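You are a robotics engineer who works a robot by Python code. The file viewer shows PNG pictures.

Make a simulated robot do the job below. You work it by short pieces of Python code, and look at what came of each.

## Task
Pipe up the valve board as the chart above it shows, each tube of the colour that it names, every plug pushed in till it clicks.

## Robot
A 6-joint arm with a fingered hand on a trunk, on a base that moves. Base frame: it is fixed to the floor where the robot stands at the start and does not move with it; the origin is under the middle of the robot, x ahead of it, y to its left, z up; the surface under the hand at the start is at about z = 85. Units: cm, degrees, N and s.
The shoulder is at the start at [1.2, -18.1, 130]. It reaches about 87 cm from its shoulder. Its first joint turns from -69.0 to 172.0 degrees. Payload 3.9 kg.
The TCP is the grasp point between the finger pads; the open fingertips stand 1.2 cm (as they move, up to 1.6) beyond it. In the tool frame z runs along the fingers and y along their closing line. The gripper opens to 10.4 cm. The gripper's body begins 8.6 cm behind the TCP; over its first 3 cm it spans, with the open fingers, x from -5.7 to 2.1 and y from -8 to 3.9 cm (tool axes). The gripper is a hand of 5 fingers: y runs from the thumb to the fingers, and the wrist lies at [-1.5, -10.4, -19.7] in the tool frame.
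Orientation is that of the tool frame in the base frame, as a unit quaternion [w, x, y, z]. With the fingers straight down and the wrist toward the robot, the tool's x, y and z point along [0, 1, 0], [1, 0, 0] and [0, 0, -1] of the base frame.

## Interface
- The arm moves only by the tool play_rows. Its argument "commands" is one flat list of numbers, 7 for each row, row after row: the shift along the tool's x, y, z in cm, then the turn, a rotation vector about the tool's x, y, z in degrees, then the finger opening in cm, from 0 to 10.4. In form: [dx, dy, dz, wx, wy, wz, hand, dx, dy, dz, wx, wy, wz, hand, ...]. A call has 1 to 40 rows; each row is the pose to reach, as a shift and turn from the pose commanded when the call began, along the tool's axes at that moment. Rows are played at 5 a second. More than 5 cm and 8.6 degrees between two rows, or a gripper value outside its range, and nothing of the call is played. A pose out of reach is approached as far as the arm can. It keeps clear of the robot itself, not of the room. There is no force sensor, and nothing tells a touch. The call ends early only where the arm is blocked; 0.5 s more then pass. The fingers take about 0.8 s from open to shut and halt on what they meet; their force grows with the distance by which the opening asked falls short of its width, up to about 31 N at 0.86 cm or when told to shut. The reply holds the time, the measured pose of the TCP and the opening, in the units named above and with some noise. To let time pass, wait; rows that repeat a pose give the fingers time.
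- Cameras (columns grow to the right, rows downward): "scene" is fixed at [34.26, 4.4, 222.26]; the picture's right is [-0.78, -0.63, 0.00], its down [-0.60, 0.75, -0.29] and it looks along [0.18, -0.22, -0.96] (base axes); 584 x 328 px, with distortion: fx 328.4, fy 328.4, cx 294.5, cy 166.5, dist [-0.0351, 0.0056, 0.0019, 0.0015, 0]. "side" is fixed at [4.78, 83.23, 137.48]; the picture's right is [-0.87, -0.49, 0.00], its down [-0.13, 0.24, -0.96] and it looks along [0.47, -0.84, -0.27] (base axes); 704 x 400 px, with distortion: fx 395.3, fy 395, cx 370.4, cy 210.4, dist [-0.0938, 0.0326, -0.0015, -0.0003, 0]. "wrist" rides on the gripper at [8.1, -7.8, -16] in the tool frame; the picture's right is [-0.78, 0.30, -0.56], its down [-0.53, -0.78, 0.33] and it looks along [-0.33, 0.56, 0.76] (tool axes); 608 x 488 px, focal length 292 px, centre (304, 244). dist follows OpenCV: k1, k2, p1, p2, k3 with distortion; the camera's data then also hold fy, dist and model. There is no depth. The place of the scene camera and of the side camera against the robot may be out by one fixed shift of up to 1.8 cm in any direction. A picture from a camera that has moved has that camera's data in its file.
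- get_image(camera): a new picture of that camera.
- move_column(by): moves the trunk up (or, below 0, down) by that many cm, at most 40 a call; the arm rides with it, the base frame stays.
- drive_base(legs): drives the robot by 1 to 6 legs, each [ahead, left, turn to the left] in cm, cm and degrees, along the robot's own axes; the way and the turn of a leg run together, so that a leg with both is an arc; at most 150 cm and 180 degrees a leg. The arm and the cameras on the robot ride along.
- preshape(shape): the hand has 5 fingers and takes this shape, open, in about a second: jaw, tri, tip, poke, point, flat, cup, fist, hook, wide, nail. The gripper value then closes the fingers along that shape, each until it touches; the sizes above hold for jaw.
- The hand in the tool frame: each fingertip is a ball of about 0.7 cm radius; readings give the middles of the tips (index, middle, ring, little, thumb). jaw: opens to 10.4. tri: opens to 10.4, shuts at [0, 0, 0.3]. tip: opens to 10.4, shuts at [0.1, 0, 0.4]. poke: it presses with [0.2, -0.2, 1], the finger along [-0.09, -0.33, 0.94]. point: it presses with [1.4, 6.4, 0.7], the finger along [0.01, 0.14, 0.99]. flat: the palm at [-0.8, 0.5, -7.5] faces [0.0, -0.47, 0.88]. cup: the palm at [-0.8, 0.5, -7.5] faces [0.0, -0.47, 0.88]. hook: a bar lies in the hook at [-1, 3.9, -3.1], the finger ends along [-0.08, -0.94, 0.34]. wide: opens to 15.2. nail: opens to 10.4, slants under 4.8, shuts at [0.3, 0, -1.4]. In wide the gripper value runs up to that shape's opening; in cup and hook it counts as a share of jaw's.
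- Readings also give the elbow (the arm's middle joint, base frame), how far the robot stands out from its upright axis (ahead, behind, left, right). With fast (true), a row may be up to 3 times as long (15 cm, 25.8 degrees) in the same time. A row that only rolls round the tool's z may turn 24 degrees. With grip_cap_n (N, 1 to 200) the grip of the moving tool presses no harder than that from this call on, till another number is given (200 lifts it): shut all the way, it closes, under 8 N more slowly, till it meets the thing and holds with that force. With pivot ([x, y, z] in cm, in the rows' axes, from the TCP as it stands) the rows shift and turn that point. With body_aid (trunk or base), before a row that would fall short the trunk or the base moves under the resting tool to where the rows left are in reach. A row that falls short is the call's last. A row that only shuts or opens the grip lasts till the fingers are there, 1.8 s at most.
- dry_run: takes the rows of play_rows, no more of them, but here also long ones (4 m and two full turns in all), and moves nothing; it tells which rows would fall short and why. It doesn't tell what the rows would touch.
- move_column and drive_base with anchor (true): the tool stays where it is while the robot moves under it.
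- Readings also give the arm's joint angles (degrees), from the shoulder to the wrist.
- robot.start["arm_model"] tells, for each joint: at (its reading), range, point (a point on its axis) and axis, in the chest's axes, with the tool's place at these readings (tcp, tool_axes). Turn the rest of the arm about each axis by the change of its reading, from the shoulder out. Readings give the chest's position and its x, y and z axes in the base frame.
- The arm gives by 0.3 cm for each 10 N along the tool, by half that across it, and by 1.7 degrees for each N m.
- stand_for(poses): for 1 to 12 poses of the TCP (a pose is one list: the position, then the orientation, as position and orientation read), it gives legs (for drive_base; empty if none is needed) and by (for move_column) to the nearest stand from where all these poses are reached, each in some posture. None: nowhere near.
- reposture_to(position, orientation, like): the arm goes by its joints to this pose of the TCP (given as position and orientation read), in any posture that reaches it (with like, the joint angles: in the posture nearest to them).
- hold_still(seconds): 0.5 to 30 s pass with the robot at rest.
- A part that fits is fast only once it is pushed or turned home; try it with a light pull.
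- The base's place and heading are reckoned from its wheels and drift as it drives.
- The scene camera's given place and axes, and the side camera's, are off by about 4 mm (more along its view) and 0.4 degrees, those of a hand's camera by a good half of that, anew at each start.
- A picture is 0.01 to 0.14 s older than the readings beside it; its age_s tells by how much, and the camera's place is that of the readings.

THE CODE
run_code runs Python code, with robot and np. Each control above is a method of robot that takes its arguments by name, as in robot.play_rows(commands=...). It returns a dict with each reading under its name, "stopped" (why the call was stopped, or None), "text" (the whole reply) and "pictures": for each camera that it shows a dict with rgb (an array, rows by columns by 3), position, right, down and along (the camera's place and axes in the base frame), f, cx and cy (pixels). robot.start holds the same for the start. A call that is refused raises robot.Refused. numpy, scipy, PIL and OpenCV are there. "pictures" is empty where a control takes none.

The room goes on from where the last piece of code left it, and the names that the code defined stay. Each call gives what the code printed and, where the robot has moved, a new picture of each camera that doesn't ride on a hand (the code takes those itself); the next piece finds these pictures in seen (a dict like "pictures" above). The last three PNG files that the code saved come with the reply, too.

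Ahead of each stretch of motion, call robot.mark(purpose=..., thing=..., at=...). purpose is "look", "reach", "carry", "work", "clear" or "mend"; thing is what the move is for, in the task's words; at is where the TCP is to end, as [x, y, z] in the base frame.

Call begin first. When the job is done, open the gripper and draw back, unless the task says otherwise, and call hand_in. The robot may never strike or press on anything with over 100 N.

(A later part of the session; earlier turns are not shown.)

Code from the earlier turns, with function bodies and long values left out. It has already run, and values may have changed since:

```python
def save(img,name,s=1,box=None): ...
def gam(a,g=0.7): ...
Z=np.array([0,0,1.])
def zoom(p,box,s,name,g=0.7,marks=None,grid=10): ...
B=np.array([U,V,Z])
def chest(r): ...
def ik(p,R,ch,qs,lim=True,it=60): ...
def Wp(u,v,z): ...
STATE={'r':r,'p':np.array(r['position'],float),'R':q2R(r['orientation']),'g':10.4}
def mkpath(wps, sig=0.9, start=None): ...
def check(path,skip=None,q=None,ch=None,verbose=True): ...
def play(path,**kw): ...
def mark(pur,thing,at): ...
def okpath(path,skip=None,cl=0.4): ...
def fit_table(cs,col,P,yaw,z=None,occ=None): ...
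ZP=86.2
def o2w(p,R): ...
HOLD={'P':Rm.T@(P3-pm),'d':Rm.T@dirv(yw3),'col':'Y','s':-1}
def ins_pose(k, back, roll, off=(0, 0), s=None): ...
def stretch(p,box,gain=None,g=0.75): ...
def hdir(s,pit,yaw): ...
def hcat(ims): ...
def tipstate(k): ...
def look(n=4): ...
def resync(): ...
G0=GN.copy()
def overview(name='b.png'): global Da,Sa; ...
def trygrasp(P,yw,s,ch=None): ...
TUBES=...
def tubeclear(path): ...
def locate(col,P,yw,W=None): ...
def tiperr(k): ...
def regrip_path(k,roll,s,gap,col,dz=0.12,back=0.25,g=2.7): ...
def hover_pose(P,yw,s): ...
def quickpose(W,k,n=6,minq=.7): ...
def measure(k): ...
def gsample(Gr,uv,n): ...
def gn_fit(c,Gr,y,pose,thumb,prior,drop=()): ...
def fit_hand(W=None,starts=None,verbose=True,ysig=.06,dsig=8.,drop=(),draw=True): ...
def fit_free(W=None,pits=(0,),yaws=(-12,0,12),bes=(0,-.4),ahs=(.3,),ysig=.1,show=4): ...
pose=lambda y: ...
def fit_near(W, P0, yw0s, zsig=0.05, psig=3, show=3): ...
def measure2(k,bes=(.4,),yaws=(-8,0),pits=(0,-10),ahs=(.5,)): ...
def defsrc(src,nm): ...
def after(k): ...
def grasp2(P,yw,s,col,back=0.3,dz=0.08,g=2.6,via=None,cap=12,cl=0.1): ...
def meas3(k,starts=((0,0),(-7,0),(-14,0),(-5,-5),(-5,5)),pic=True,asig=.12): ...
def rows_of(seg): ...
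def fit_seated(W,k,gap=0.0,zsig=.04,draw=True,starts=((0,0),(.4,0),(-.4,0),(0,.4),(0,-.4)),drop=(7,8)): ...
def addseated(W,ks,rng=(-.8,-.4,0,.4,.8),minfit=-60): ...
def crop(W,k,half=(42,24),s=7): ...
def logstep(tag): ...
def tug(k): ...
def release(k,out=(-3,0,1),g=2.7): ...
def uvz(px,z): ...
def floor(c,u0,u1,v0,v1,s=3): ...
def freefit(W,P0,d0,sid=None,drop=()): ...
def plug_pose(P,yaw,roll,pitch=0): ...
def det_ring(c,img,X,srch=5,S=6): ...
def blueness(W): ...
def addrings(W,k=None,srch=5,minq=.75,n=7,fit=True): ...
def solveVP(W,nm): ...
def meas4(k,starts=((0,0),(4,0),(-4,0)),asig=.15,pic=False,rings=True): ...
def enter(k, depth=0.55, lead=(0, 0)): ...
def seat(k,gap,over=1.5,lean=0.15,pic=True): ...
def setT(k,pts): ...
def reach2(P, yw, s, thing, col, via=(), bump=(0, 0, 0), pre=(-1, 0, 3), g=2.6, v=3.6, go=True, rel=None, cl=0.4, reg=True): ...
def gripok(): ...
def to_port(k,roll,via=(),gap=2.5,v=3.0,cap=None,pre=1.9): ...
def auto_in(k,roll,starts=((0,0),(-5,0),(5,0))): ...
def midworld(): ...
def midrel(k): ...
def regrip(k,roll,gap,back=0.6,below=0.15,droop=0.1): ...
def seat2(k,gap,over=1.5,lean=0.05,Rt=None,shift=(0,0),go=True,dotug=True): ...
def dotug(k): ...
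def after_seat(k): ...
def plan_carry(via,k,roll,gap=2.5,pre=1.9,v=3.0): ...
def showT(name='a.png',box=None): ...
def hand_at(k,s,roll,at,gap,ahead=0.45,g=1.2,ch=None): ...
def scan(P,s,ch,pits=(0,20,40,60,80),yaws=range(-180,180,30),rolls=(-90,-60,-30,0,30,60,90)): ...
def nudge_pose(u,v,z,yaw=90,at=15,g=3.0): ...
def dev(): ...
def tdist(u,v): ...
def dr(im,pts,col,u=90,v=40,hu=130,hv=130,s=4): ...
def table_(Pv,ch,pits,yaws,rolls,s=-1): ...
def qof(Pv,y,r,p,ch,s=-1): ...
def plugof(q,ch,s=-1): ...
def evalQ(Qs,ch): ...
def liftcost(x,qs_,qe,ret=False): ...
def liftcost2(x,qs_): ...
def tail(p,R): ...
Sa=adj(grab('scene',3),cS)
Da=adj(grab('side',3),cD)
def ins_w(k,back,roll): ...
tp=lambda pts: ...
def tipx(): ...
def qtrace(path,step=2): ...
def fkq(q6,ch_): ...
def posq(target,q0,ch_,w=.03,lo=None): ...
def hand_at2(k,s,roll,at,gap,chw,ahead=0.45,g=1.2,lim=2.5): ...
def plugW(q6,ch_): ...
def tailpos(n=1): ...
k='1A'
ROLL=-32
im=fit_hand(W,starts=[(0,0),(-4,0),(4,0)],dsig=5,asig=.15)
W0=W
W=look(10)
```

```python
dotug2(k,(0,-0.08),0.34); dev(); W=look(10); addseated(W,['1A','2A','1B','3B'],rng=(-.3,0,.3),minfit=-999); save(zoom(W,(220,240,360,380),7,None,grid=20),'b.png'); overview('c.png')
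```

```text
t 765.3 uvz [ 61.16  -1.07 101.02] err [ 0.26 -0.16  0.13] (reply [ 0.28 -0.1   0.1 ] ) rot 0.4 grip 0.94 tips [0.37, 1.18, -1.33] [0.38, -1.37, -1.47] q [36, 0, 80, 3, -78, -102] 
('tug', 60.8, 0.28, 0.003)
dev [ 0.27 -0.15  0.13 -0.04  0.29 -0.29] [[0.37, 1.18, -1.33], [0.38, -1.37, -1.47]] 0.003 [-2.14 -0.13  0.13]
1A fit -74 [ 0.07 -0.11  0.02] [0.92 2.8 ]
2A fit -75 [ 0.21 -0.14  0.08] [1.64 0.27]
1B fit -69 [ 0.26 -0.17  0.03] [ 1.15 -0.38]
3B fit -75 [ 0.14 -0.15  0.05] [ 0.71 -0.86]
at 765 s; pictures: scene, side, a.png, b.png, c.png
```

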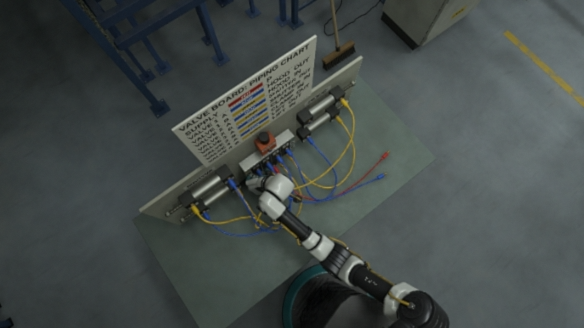

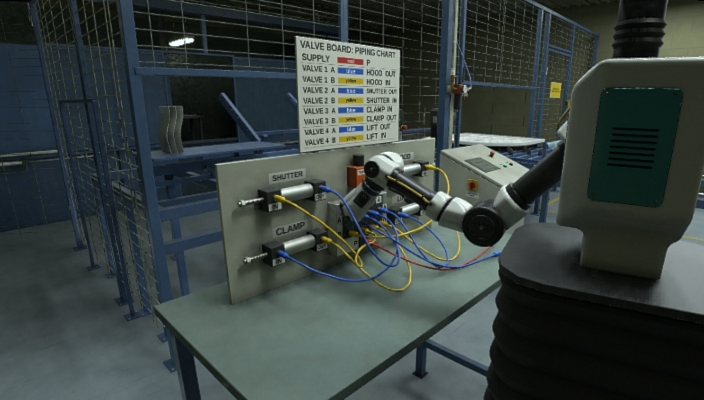

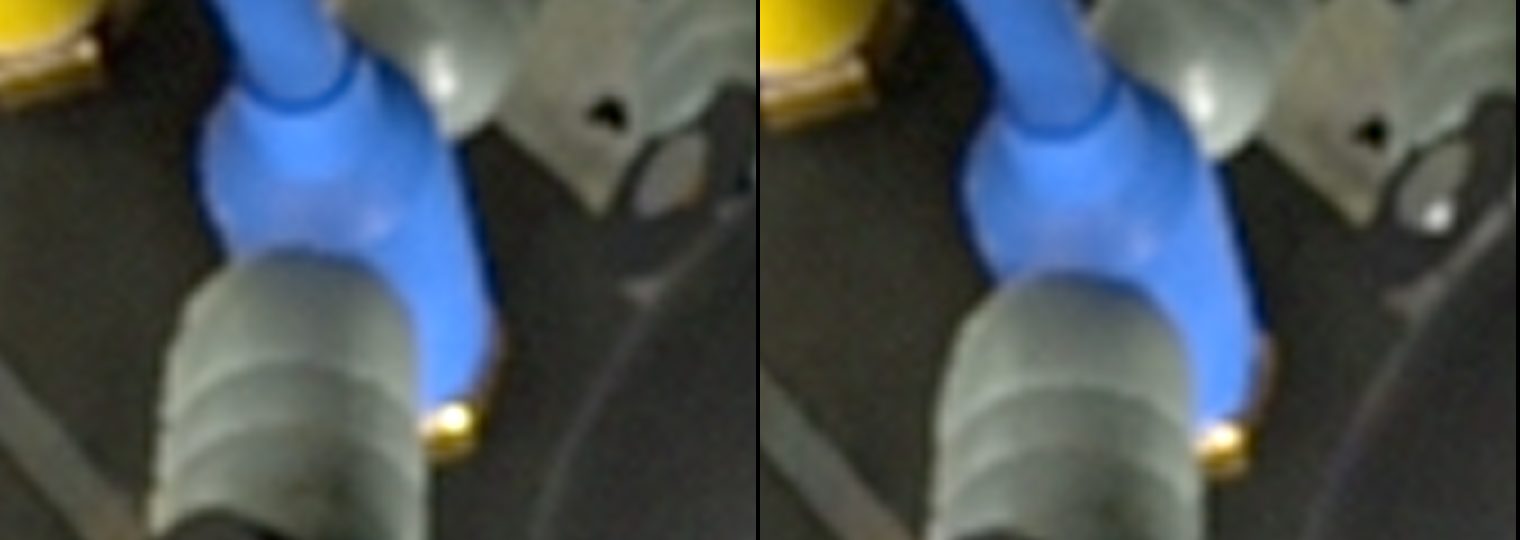

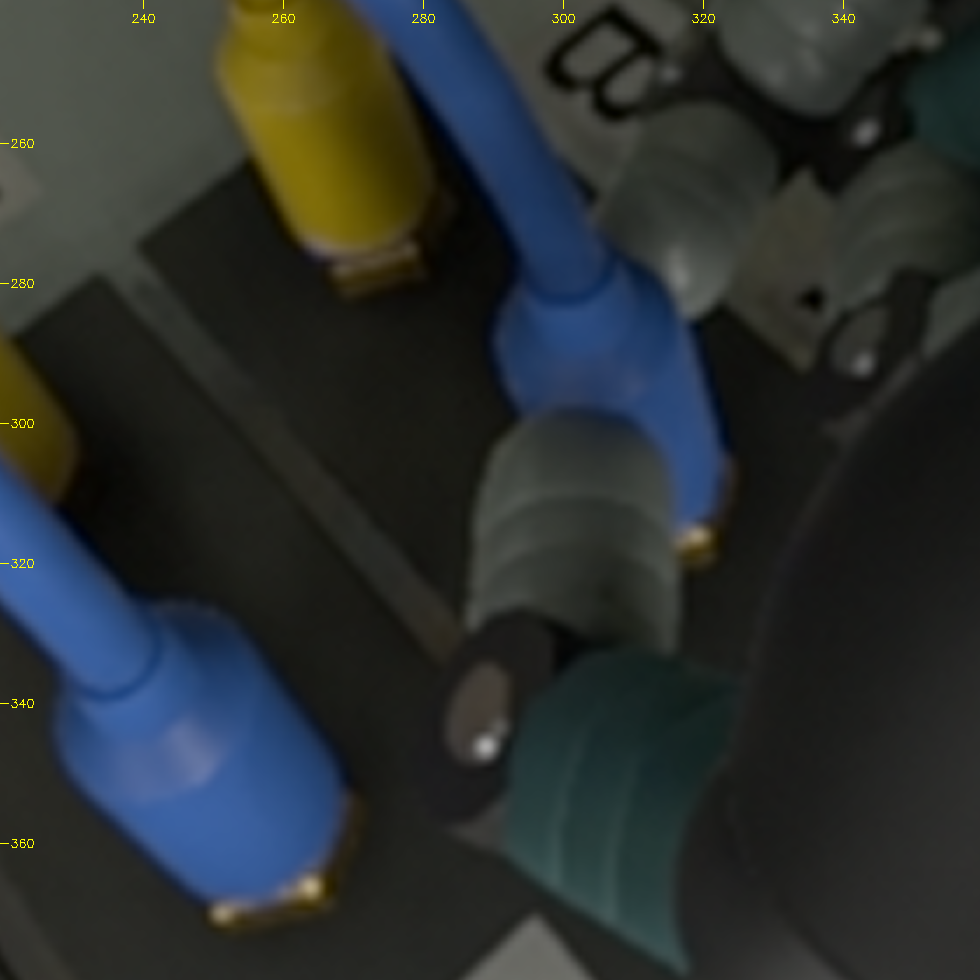

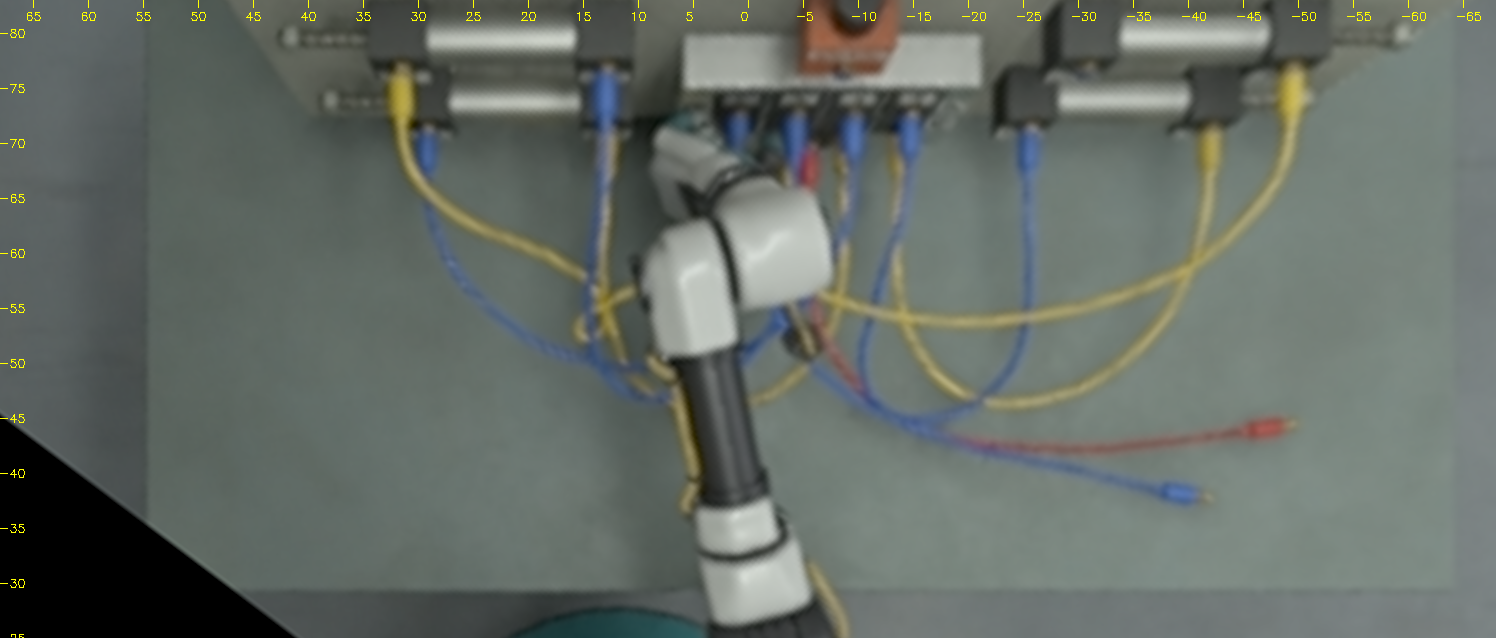

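```python
setT('B2',[(64,2.3,101.5),(58,1.5,101),(52,-1.5,98.5),(47.5,-7,93),(44,-14,88),(41.7,-22,86),(40,-30,85.5),(39,-35,85.7)])
PT2=Wp(38.2,-39.1,ZP); P1,yw1,off,e=fit_table([Sa],'B',PT2,-101,ZP); print(B@P1,yw1,e)
trygrasp(P1,yw1,-1)
r1,w=release(k,out=(-3.5,0.5,2.5),g=2.4)
hv,Rg=hover_pose(P1,yw1,-1); hv=hv-1.0*Z
a=w[-1][:3]; qa=ik(a[0],a[1],chest(STATE['r']),STATE['r']['joint angles'])[0]
HOLD.update(P=G0+.15*hdir(-1,0,0),d=hdir(-1,0,0))
w2=w+freearc(a,(hv+1.5*Z,Rg,2.6),cl0=5,mg0=15,qa=qa,nk=4,nw=12,way=[(50,-8,112),(42,-25,104)])+[(hv,Rg,2.6,2.0)]
path=r1+mkpath(w2,sig=0.85,start=r1[-1]); e,mm,wv,qe=check(path,k); tubeclear(path[5:]); qs(path); print(np.array([B@o2wP(p) for p,R,g in path[::2]]).round(0).tolist())
```

```text
[ 38.22 -38.98  85.85] -100.62082084365612 0.20945479177570075
  grasp [ 38.22 -38.98  85.85] -100.62082084365612 -1 39 36 (1.4, 'tip', 'table') [-22, 37, 87, -27, -59, 40]
freearc clear 4.7 margin 15
rows 27 ikerr 0.01 margin 15 maxdq 10 clear (1.2, 'tip', '2A', 0) q [-26, 43, 95, -21, -64, 40]
tubes {'Y1': (7.4, 'ipip', 0), 'Y2': (7.0, 'ipip', 0), 'R': (3.1, 'itip', 21), 'Y4': (7.6, 'imcp', 21), 'B3': (10.4, 'ipip', 15), 'Y3': (5.1, 'ipip', 13), 'B4': (7.9, 'tip', 0), 'B1': (1.3, 'lmcp', 1), 'B2': (2.5, 'itip', 0)}
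[[36, 0, 79, 4, -77, -102], [36, 0, 79, 4, -77, -102], [36, -1, 81, 3, -80, -102], [34, -3, 91, 1, -86, -100], [28, 1, 105, 5, -91, -89], [21, 8, 118, 7, -93, -72], [15, 12, 126, 3, -94, -57], [9, 17, 129, -5, -93, -43], [0, 24, 128, -10, -92, -27], [-10, 33, 123, -15, -88, -9], [-18, 39, 116, -18, -82, 10], [-25, 44, 106, -19, -74, 29], [-26, 44, 97, -20, -66, 40], [-26, 43, 95, -21, -64, 40]]
[[66.0, 2.0, 101.0], [66.0, 2.0, 101.0], [66.0, 3.0, 102.0], [63.0, 3.0, 105.0], [59.0, -0.0, 107.0], [55.0, -4.0, 109.0], [52.0, -9.0, 110.0], [49.0, -14.0, 109.0], [46.0, -19.0, 106.0], [43.0, -25.0, 103.0], [41.0, -31.0, 99.0], [39.0, -36.0, 94.0], [38.0, -40.0, 89.0], [38.0, -40.0, 89.0]]
at 765 s; pictures: none, as the robot has not moved
```

```python
if okpath(path,k,-0.1):
    mark('clear','blue plug in valve 1 A',path[6][0]) if False else None
    mark('reach','free plug of the valve 1 A tube',hv); play(path,grip_cap_n=10); W=look(6)
    P1,yw1,im1=locate('B',P1,yw1,W); HOLD['col']='B'; P2,yw2,im2=fit_near(W,P1,(yw1-4,yw1,yw1+4))
    save(hcat([gam(W['rgb']).astype(np.uint8),im1,im2]),'a.png'); overview('b.png'); save(gam(Da['rgb']),'c.png',6,(290,150,470,300))
```

```text
rows 27 ikerr 0.01 margin 15 maxdq 10 clear (1.2, 'tip', '2A', 0) q [-26, 43, 95, -21, -64, 40]
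t 772.0 uvz [ 29.23 -40.85  89.05] err [-0.29 -0.08  0.51] (reply [-0.3   0.01  0.45] ) rot 0.6 grip 2.55 tips [0.2, 2.01, -1.43] [0.15, -2.07, -1.49] q [-26, 44, 97, -20, -67, 39] 
plug [ 38.46 -39.46  85.85] yaw -98.5 off 0.21 rms 0.09
 -77.1 [ 38.44 -39.38  85.85] [ -1.13 -98.24]
 -77.1 [ 38.44 -39.38  85.85] [ -1.21 -98.19]
 -77.0 [ 38.44 -39.38  85.85] [ -1.21 -98.23]
at 772 s; pictures: scene, side, a.png, b.png, c.png
```

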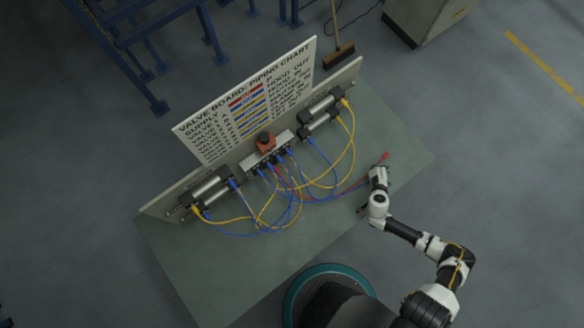

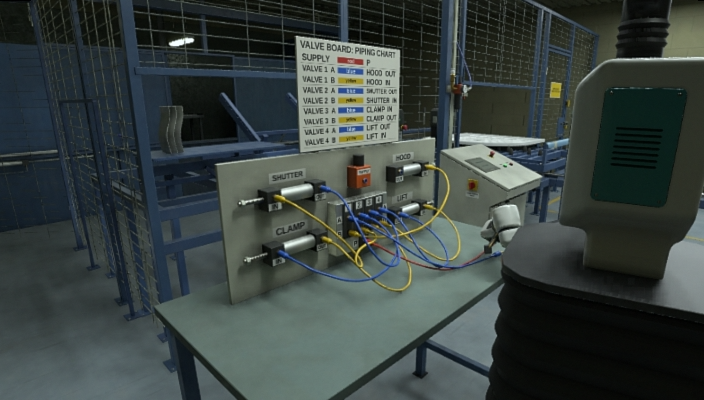

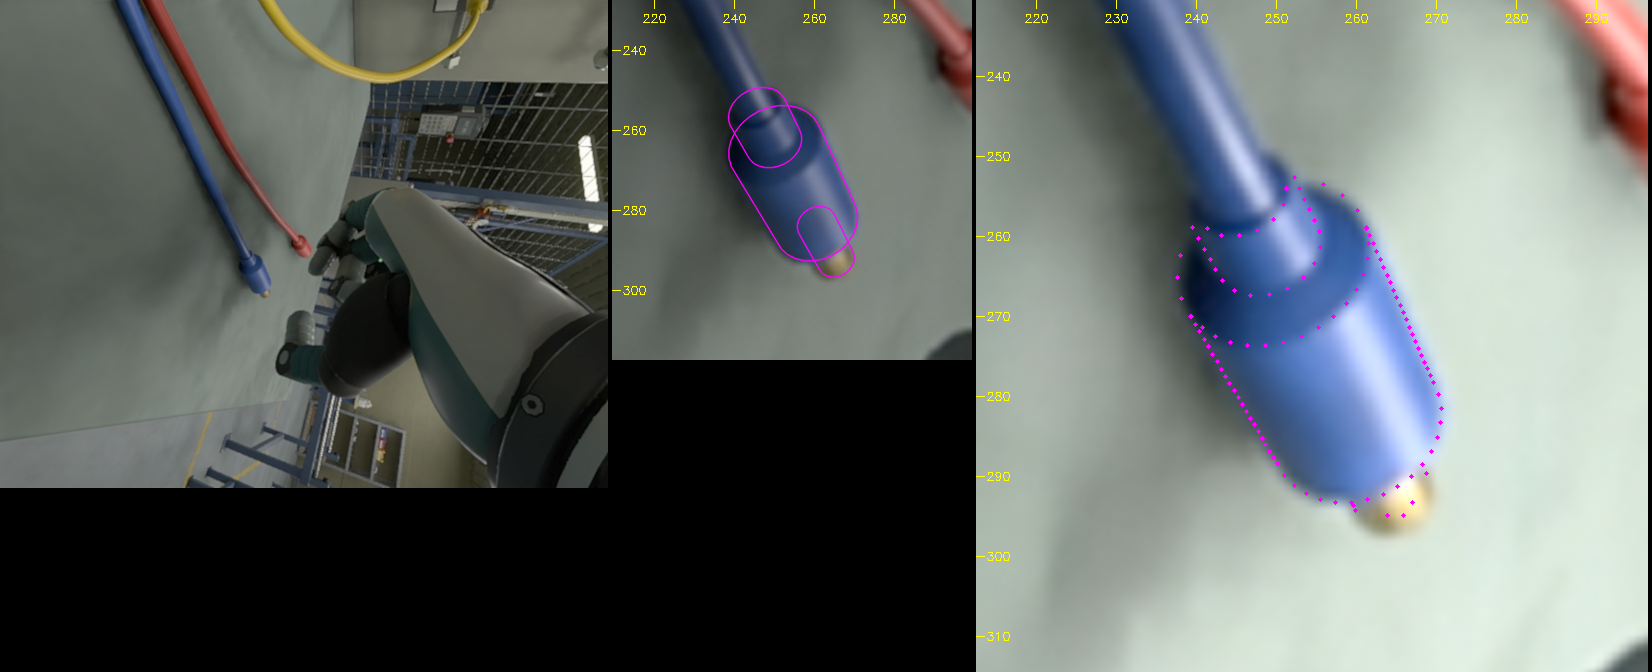

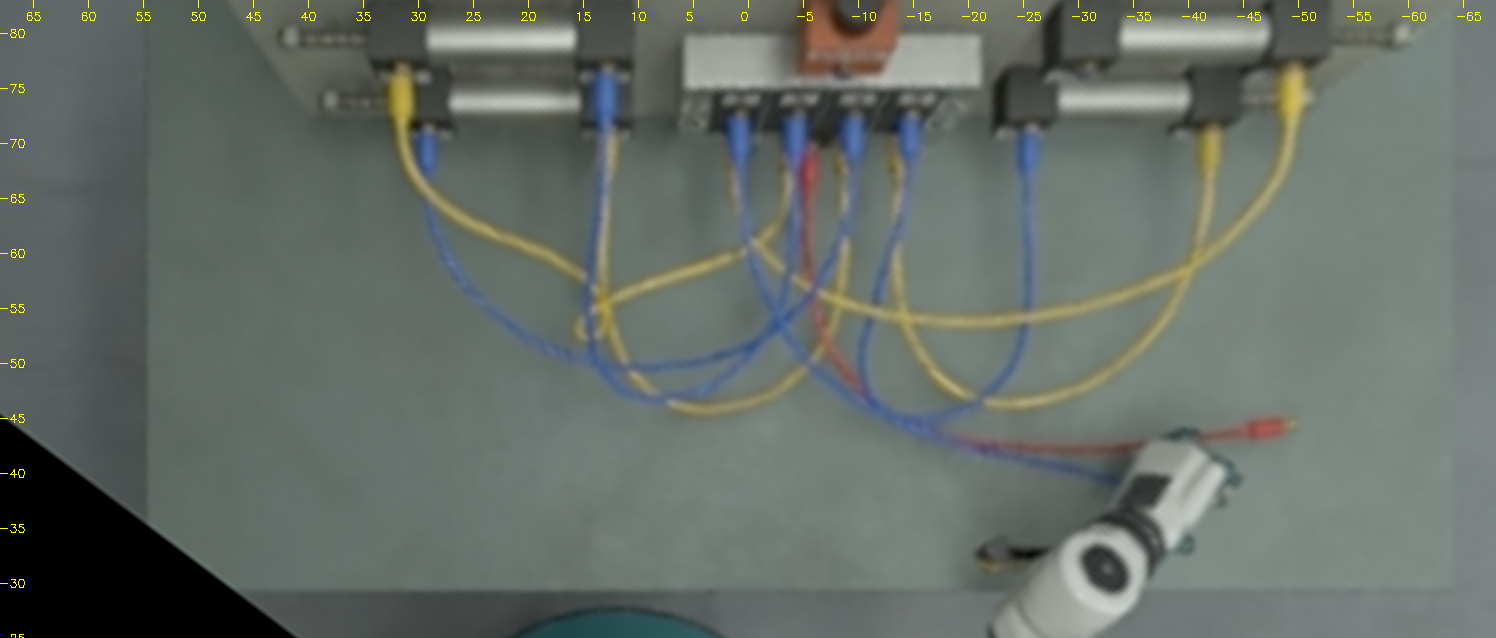

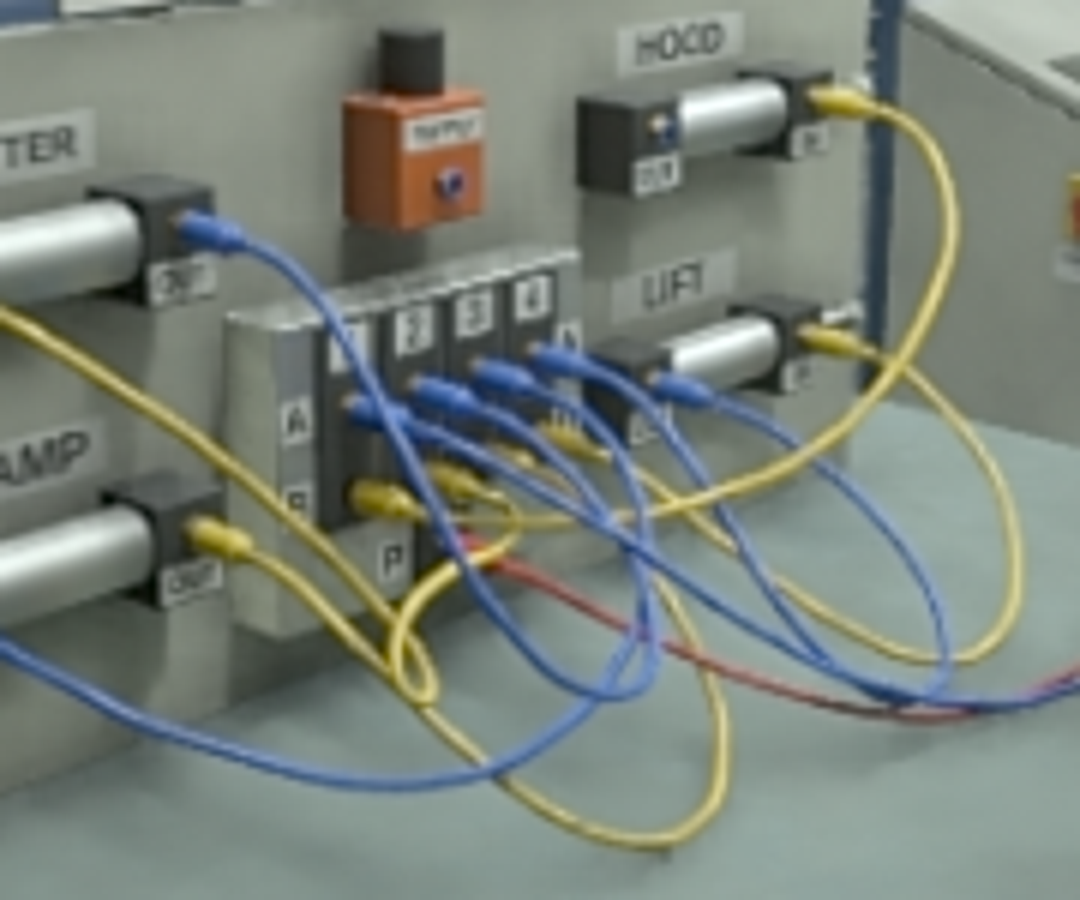

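```python
Pm=(P1+P2)/2; Pm[2]=ZP; ywm=(yw1+yw2)/2
im=grasp2(Pm,ywm,-1,'B',back=0.45,dz=0.06,g=2.6)
print(gripok(),HOLD); save(hcat([gam(STATE['W']['rgb']).astype(np.uint8),im]),'a.png')
```

```text
rows 6 ikerr 0.01 margin 40 maxdq 3 clear (1.5, 'tip', 'table', 5) q [-22, 38, 87, -26, -57, 39]
t 774.5 uvz [ 29.85 -40.74  85.09] err [ 0.01  0.16 -0.02] (reply [-0.02  0.2  -0.08] ) rot 0.5 grip 1.15 tips [0.27, 1.17, -1.43] [0.26, -1.5, -1.49] q [-22, 38, 88, -27, -58, 39] 
expected ahead 0.63 below 0.04 side 0.14 half-width 1.33
  fit -70.8 [-0.11 -0.17 -0.88] pitch 0.7 yaw -4.4 |  fit -70.8 [-0.11 -0.18 -0.88] pitch 0.6 yaw -4.7 | below tips 0.12 ahead 0.68
True {'P': array([-0.11, -0.17, -0.88]), 'd': array([-0.67, -0.08,  0.74]), 'col': 'B', 's': -1, 'fit': np.float64(-70.79151848168227), 'ah': np.float64(0.6274302577233862)}
at 774 s; pictures: scene, side, a.png
```

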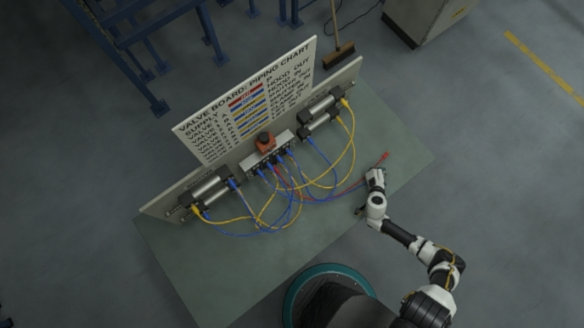

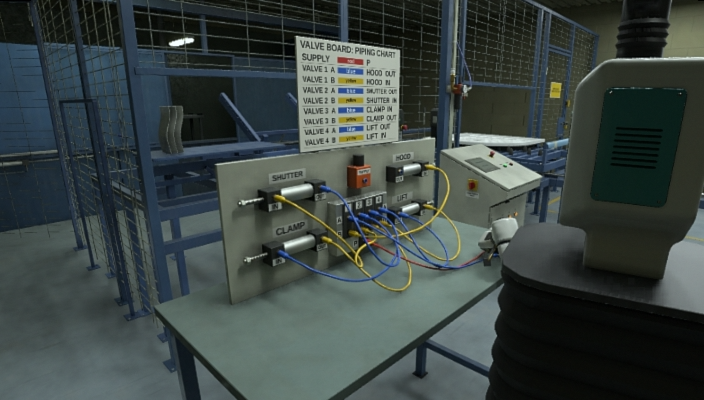

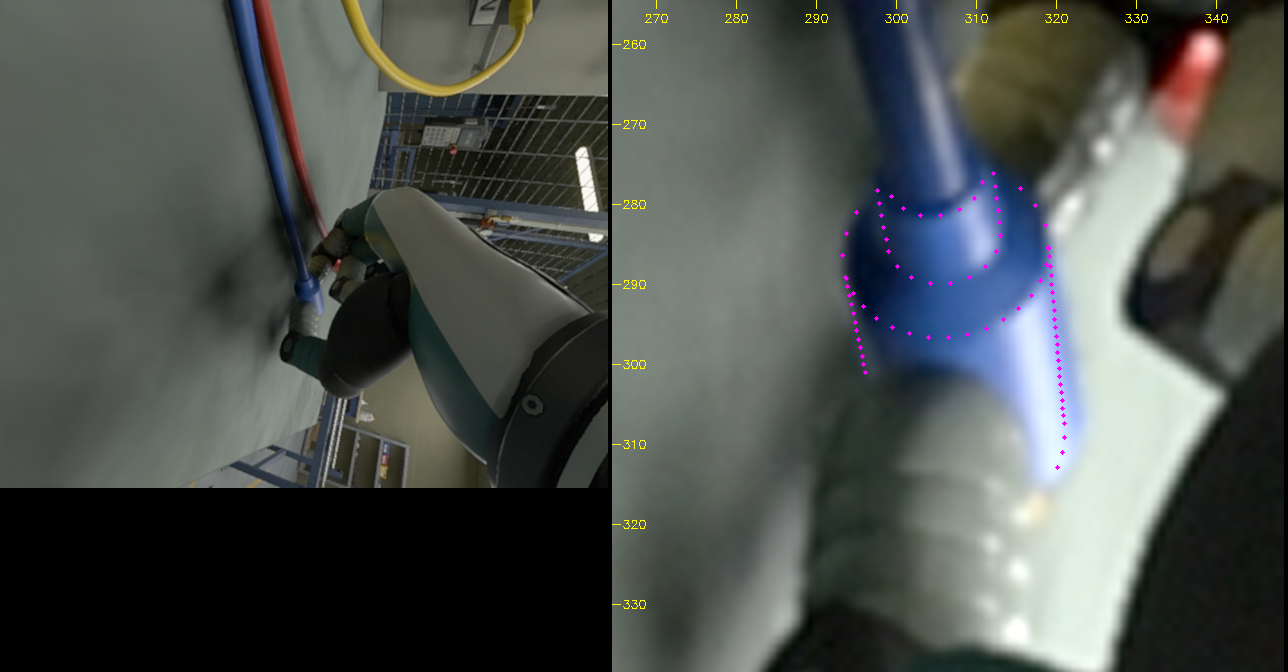

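```python
k='HOO'; TB2=TUBES.pop('B2'); ch=chest(STATE['r']); chW=o2w(*ch)
HOLD.update(P=np.array([-0.1,-0.12,-0.93]),d=hdir(-1,0,0))
for ro in (-30,-20,-10,0,10):
    for at in (47,30): hand_at2('HOO',-1,ro,at,0,chW,ahead=.6,lim=3)
ROLL=-15
for via in ([PP(39,-39,90.5,-94,0,10),PP(41,-37,99,-76,0,24),PP(45,-32,109,-48,-4,26),PP(53,-25,114.5,-16,-10,10)],
            [PP(39,-39,90.5,-94,-2,10),PP(41,-37,99,-76,-14,24),PP(45,-31,109,-48,-22,26),PP(53,-24,114.5,-14,-20,10)]):
    path=plan_carry(via,k,ROLL,gap=3); Q=qtrace(path)
```

```text
HOO -1 roll -30 at 47 gap 0 m 30 [38, 39, 84, 45, -84, -105] {'ho': (1.5, 'rdip')}
HOO -1 roll -30 at 30 gap 0 m 16 [52, 31, 68, 32, -98, -102] {'ho': (0.4, 'rdip')}
HOO -1 roll -20 at 47 gap 0 m 34 [37, 44, 82, 57, -80, -102] {'ho': (1.6, 'rdip')}
HOO -1 roll -20 at 30 gap 0 m 18 [52, 36, 66, 45, -96, -99] {'ho': (0.4, 'rdip')}
HOO -1 roll -10 at 47 gap 0 m 35 [36, 47, 79, 70, -75, -101] {'ho': (1.6, 'rdip')}
HOO -1 roll -10 at 30 gap 0 m 20 [53, 39, 62, 56, -94, -98] {'ho': (0.5, 'rdip')}
HOO -1 roll 0 at 47 gap 0 m 32 [35, 50, 75, 82, -72, -102] {'ho': (1.6, 'ttip')}
HOO -1 roll 0 at 30 gap 0 m 21 [54, 42, 56, 67, -92, -99] {'ho': (0.6, 'rdip')}
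HOO -1 roll 10 at 47 gap 0 m 29 [36, 52, 69, 93, -69, -105] {'ho': (1.6, 'ttip')}
HOO -1 roll 10 at 30 gap 0 m 16 [57, 44, 48, 76, -91, -102] {'ho': (0.6, 'rdip')}
tubes {'Y1': (21.7, 'ipip', 20), 'Y2': (18.9, 'ipip', 20), 'R': (0.7, 'ipip', 0), 'Y4': (5.9, 'imcp', 0), 'B3': (10.8, 'cam', 0), 'Y3': (4.9, 'itip', 11), 'B4': (15.4, 'ipip', 20), 'B1': (18.7, 'ipip', 19)}
rows 21 ikerr 16.30 margin 8 maxdq 43 clear (1.6, 'tip', 'table', 0) q [27, 52, 91, 69, -73, -95]
dry: would fall short: row 8, 9, 10, 11, 12, 13, 14, 15, 16, 17, 18, 19, 20, 21 (row 8: the arm can't take that pose from this posture; short by 1.8 cm and 4.0 degrees; another posture of the arm reaches the last pose; with body_aid the robot looks for a place from which the rows are in reach)
fingertips
False [[30.0, -40.0, 86.0], [31.0, -40.0, 92.0], [33.0, -38.0, 101.0], [37.0, -34.0, 108.0], [43.0, -30.0, 112.0], [49.0, -26.0, 114.0], [55.0, -25.0, 113.0]]
[[-22, 38, 87, -27, -58, 39], [-24, 40, 92, -31, -61, 36], [-31, 47, 99, -37, -61, 34], [-44, 64, 107, -38, -62, 42], [-50, 77, 112, -44, -60, 51], [-31, 63, 117, -50, -34, 36], [-29, 72, 119, -3, -29, -4], [1, 69, 119, 66, -50, -65], [9, 69, 103, 76, -54, -82], [26, 54, 92, 70, -72, -94], [27, 52, 91, 69, -73, -95]]
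tubes {'Y1': (21.7, 'ipip', 21), 'Y2': (18.9, 'ipip', 21), 'R': (0.7, 'ipip', 0), 'Y4': (5.9, 'imcp', 0), 'B3': (10.8, 'cam', 0), 'Y3': (5.1, 'itip', 12), 'B4': (15.4, 'ipip', 21), 'B1': (18.7, 'ipip', 20)}
rows 22 ikerr 18.04 margin -37 maxdq 94 clear (1.6, 'tip', 'table', 0) q [-46, 118, 83, 21, 22, 7]
dry: would fall short: row 9, 10, 11, 12, 13, 14, 15, 16, 17, 18, 19, 20, 21, 22 (row 9: the arm can't take that pose from this posture; short by 1.0 cm and 2.0 degrees; another posture of the arm reaches the last pose; with body_aid the robot looks for a place from which the rows are in reach)
fingertip
False [[30.0, -40.0, 86.0], [31.0, -40.0, 92.0], [33.0, -38.0, 100.0], [37.0, -34.0, 107.0], [41.0, -30.0, 112.0], [47.0, -26.0, 114.0], [54.0, -25.0, 113.0], [56.0, -25.0, 113.0]]
[[-22, 38, 87, -27, -58, 39], [-23, 40, 92, -29, -62, 33], [-25, 44, 100, -30, -66, 20], [-29, 51, 108, -27, -69, 10], [-45, 78, 117, -18, -71, 25], [-45, 88, 122, -16, -67, 24], [-33, 83, 125, 1, -48, -1], [-15, 78, 130, 53, -46, -52], [-10, 86, 113, 69, -35, -63], [-35, 122, 103, 112, -1, -79], [-45, 118, 83, 21, 22, 7]]
at 774 s; pictures: scene, side
```

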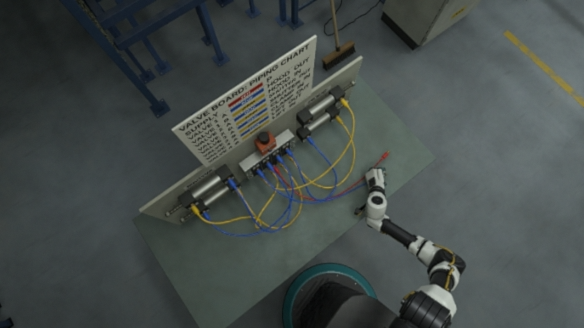

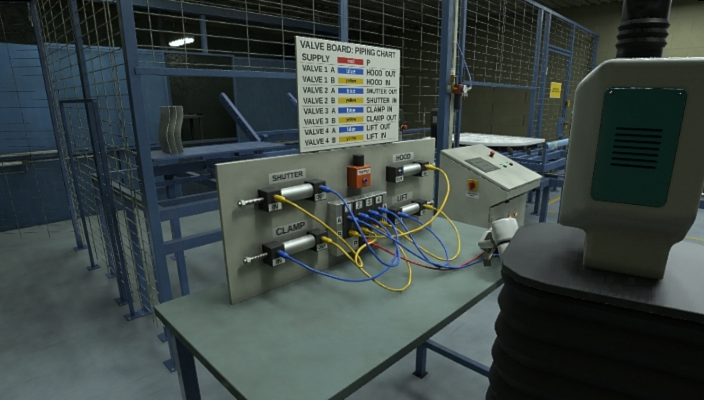

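```python
resync(); ROLL=-15
a=PP(38.6,-39.2,89.5,-96,0,6)[:2]+(0,)
pv,Rv=ins_pose(k,3.0,ROLL); pw,_=ins_pose(k,5.5,ROLL); pw=pw+0.9*Z
w=[a+(2.2,)]+freearc(a,(pw,Rv,0),v=3.0,cl0=4.0,mg0=16,g=1.5,nk=4,nw=12,way=[(41,-37,99),(46,-32,109),(53,-26,114.5)])+[(pv,Rv,0,1.1)]
path=mkpath(w,sig=0.85); e,mm,wv,qe=check(path,k); tubeclear(path[2:]); Q=qtrace(path)
for q6 in Q[::2]:
    P_,d_=plugW(q6,chW); print(P_.round(0),int(np.degrees(np.arctan2(d_[1],d_[0]))),int(np.degrees(np.arcsin(d_[2]))),end=' | ')
```

```text
freearc clear 3.9 margin 18
rows 24 ikerr 0.01 margin 16 maxdq 9 clear (1.6, 'tip', 'table', 0) q [27, 52, 91, 69, -73, -95]
tubes {'Y1': (21.7, 'ipip', 21), 'Y2': (18.9, 'ipip', 21), 'R': (2.4, 'itip', 0), 'Y4': (6.7, 'imcp', 0), 'B3': (11.6, 'cam', 0), 'Y3': (3.9, 'lpip', 8), 'B4': (15.4, 'ipip', 21), 'B1': (18.7, 'ipip', 20)}
[[-22, 38, 87, -27, -58, 39], [-24, 40, 91, -27, -61, 36], [-25, 45, 100, -21, -68, 23], [-23, 52, 109, -11, -76, 5], [-21, 58, 117, 0, -82, -10], [-16, 63, 121, 11, -85, -25], [-9, 68, 122, 26, -84, -38], [1, 69, 119, 42, -80, -54], [10, 66, 112, 56, -76, -69], [17, 62, 103, 69, -70, -83], [24, 56, 94, 72, -71, -92], [27, 52, 91, 69, -73, -95]]
[ 38. -39.  86.] -98 0 | [ 39. -40.  88.] -96 4 | [ 40. -39.  94.] -89 10 | [ 41. -37.  99.] -78 13 | [ 43. -35. 104.] -65 14 | [ 45. -32. 108.] -51 11 | [ 48. -30. 111.] -37 6 | [ 52. -27. 113.] -24 0 | [ 55. -25. 114.] -12 -3 | [ 59. -23. 114.] -3 -1 | [ 62. -22. 113.] 0 0 | [ 63. -22. 113.] 0 0 |
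at 774 s; pictures: none, as the robot has not moved
```

```python
if okpath(path,k):
    mark('carry','blue tube plug to HOOD OUT',ins_pose(k,0,ROLL)[0]); play(path,grip_cap_n=24)
    W=look(8); nm=addrings(W,k,srch=6,minq=.75,n=2)
    im=fit_hand(W,starts=[(0,0),(-8,0),(-16,0),(-24,0),(-8,6),(-8,-6)]); tipstate(k); dev()
    save(hcat([gam(W['rgb']).astype(np.uint8),im]),'a.png'); save(pinview(k,half=30,s=13),'b.png'); save(hcat([sidezoom(k,(18,14),22,'side',24),sidezoom(k,(14,14),22,'scene',16)]),'c.png')
```

```text
rows 24 ikerr 0.01 margin 16 maxdq 9 clear (1.6, 'tip', 'table', 0) q [27, 52, 91, 69, -73, -95]
t 780.3 uvz [ 56.48 -24.78 111.81] err [ 0.01  0.12 -0.13] (reply [-0.1   0.1   0.03] ) rot 0.3 grip 0.91 tips [0.35, 1.09, -1.3] [0.34, -1.39, -1.49] q [26, 53, 93, 69, -73, -94] 
W120 SUP(-1.0,-0.5 q0.77 n70)
  fit -75.3 [-0.13 -0.17 -0.86] pitch -4.2 yaw -1.9 |  fit -75.1 [-0.13 -0.17 -0.85] pitch -4.3 yaw -2.1 | below tips 0.07 ahead 0.71
tip rel port (in,left,up) [-1.24  0.03  0.1 ] gap face-mouth 2.94 dir yaw -0.5 pitch 4.7
dev [ 0.    0.11 -0.13  0.12 -0.14  0.23] [[0.35, 1.09, -1.3], [0.34, -1.39, -1.49]] 0.001 [-5.02  0.08 -0.13]
at 780 s; pictures: scene, side, a.png, b.png, c.png
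```

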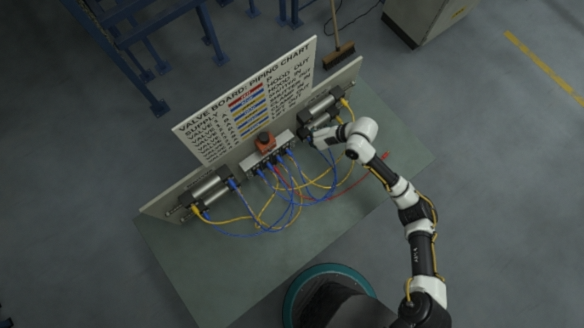

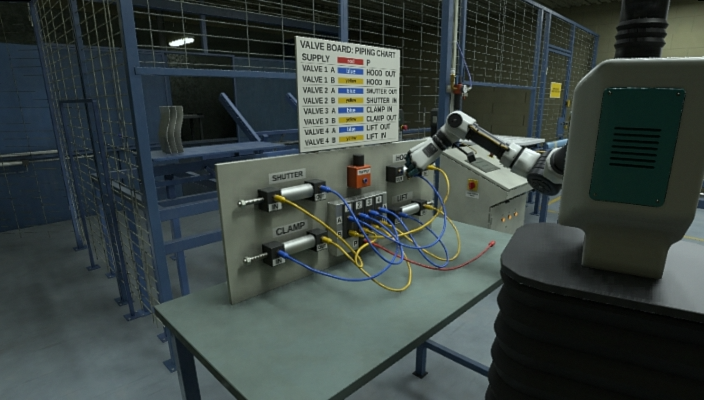

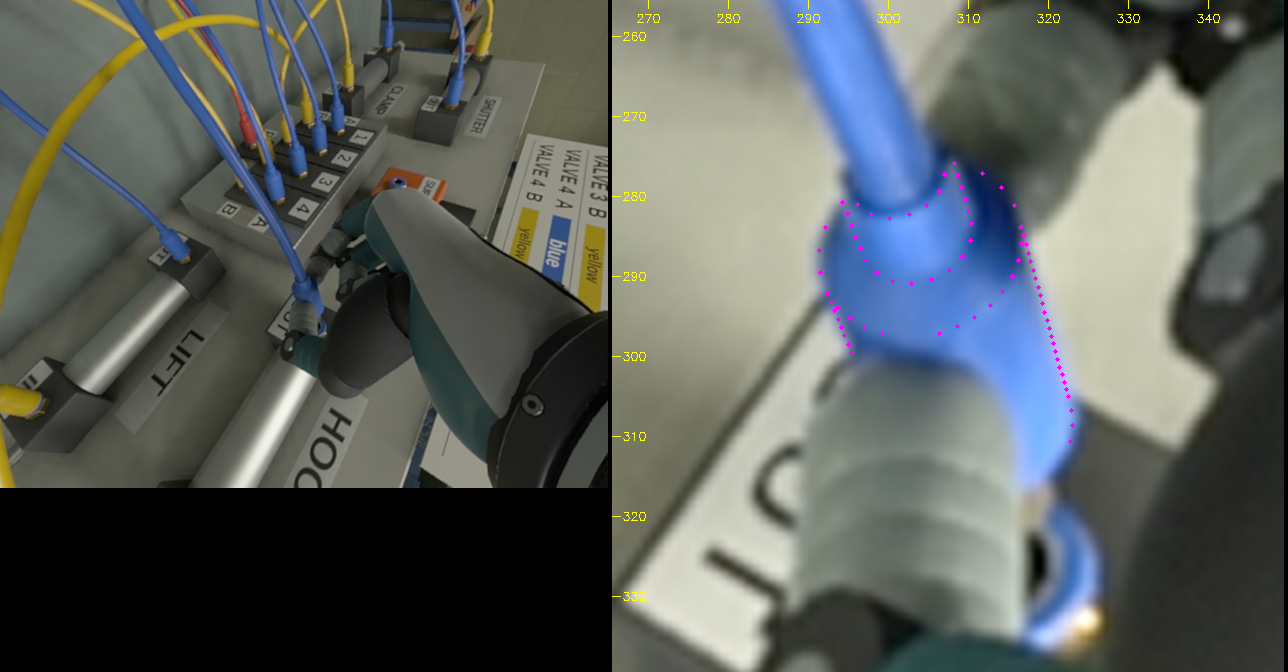

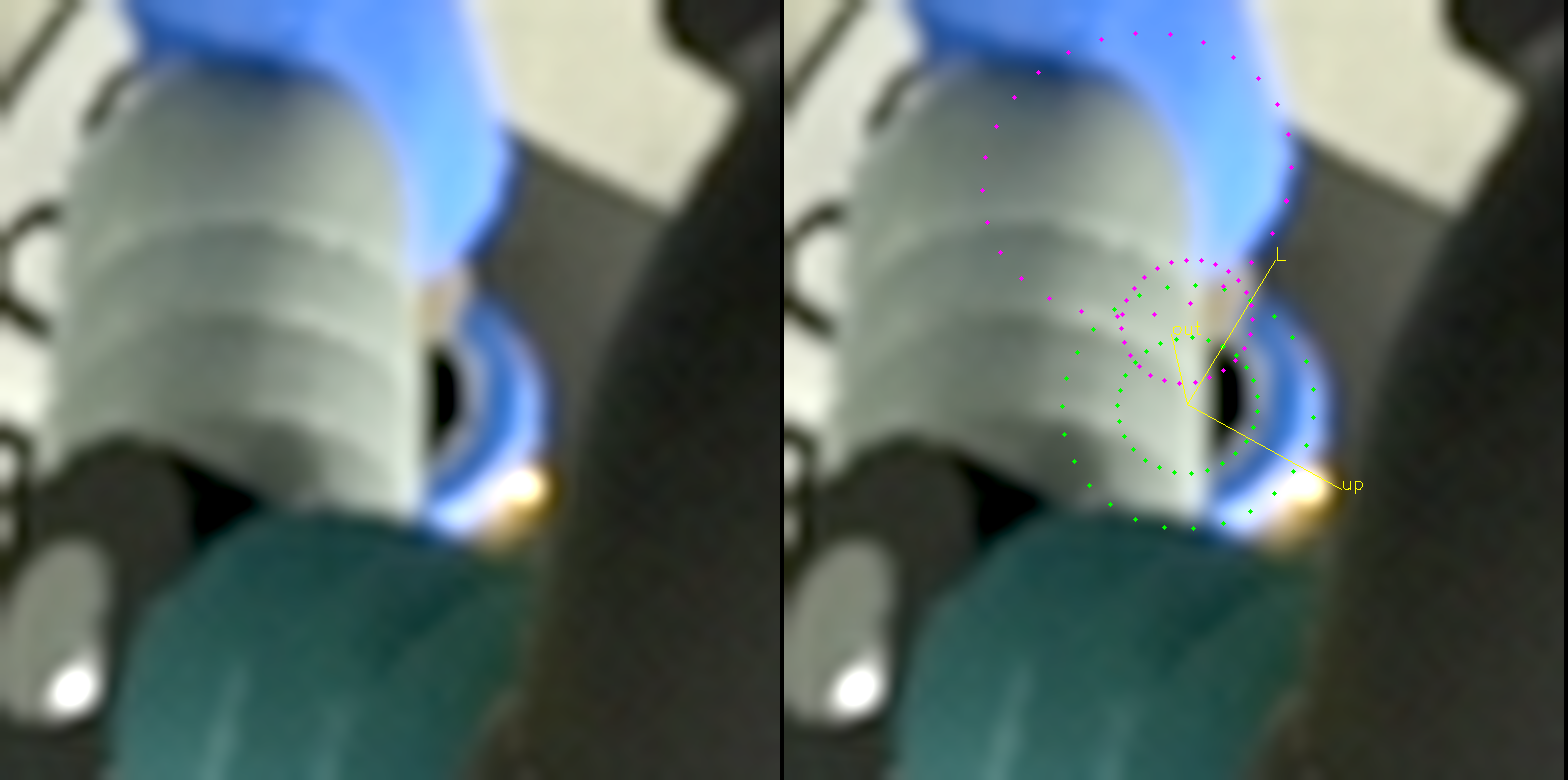

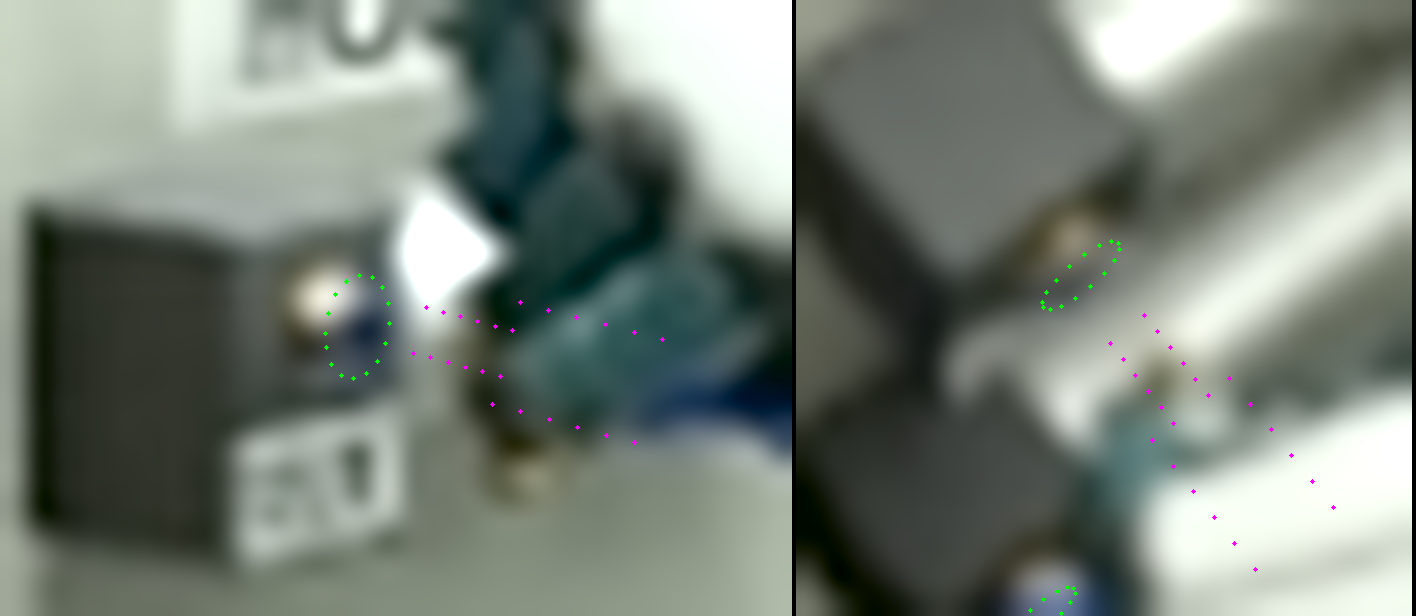

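```python
W=look(16); P_,d_,im=fit_free(W,pits=(-6,-2,3),yaws=(-5,0,4),bes=(0.1,),ahs=(.4,.7),show=8)
addseated(W,['LIO','LII','4A','3A','2A','1A'],rng=(-.3,0,.3),minfit=-999)
save(hcat([zoom(stretch(W,(295,295,335,340)),(295,295,335,340),20,None,grid=5),im]),'a.png')
save(hcat([sidezoom(k,(12,10),36,'side',48),sidezoom(k,(10,10),36,'scene',32)]),'c.png')
```

```text
-75.8 [-0.1  -0.23 -0.92] [-4.29 -2.53] below 0.04 ahead 0.65
 -75.8 [-0.12 -0.22 -0.9 ] [-4.54 -2.71] below 0.05 ahead 0.68
 -75.8 [-0.1  -0.23 -0.93] [-4.15 -2.34] below 0.04 ahead 0.64
 -75.8 [-0.09 -0.23 -0.93] [-4.19 -2.32] below 0.04 ahead 0.64
 -75.8 [-0.09 -0.23 -0.93] [-4.16 -2.31] below 0.04 ahead 0.64
 -75.8 [-0.12 -0.21 -0.89] [-4.31 -2.45] below 0.05 ahead 0.68
 -75.8 [-0.12 -0.21 -0.89] [-4.25 -2.38] below 0.06 ahead 0.68
 -75.7 [-0.12 -0.23 -0.9 ] [-4.62 -2.81] below 0.05 ahead 0.68
LIO fit -67 [0.3  0.01 0.01] [0.58 0.78]
4A fit -80 [0.26 0.03 0.01] [-1.48  0.17]
3A fit -82 [ 0.25 -0.07  0.01] [0.47 0.97]
2A fit -82 [ 0.29 -0.05  0.02] [0.11 0.64]
1A fit -81 [ 0.23 -0.13  0.01] [-0.81  0.93]
at 780 s; pictures: a.png, c.png
```

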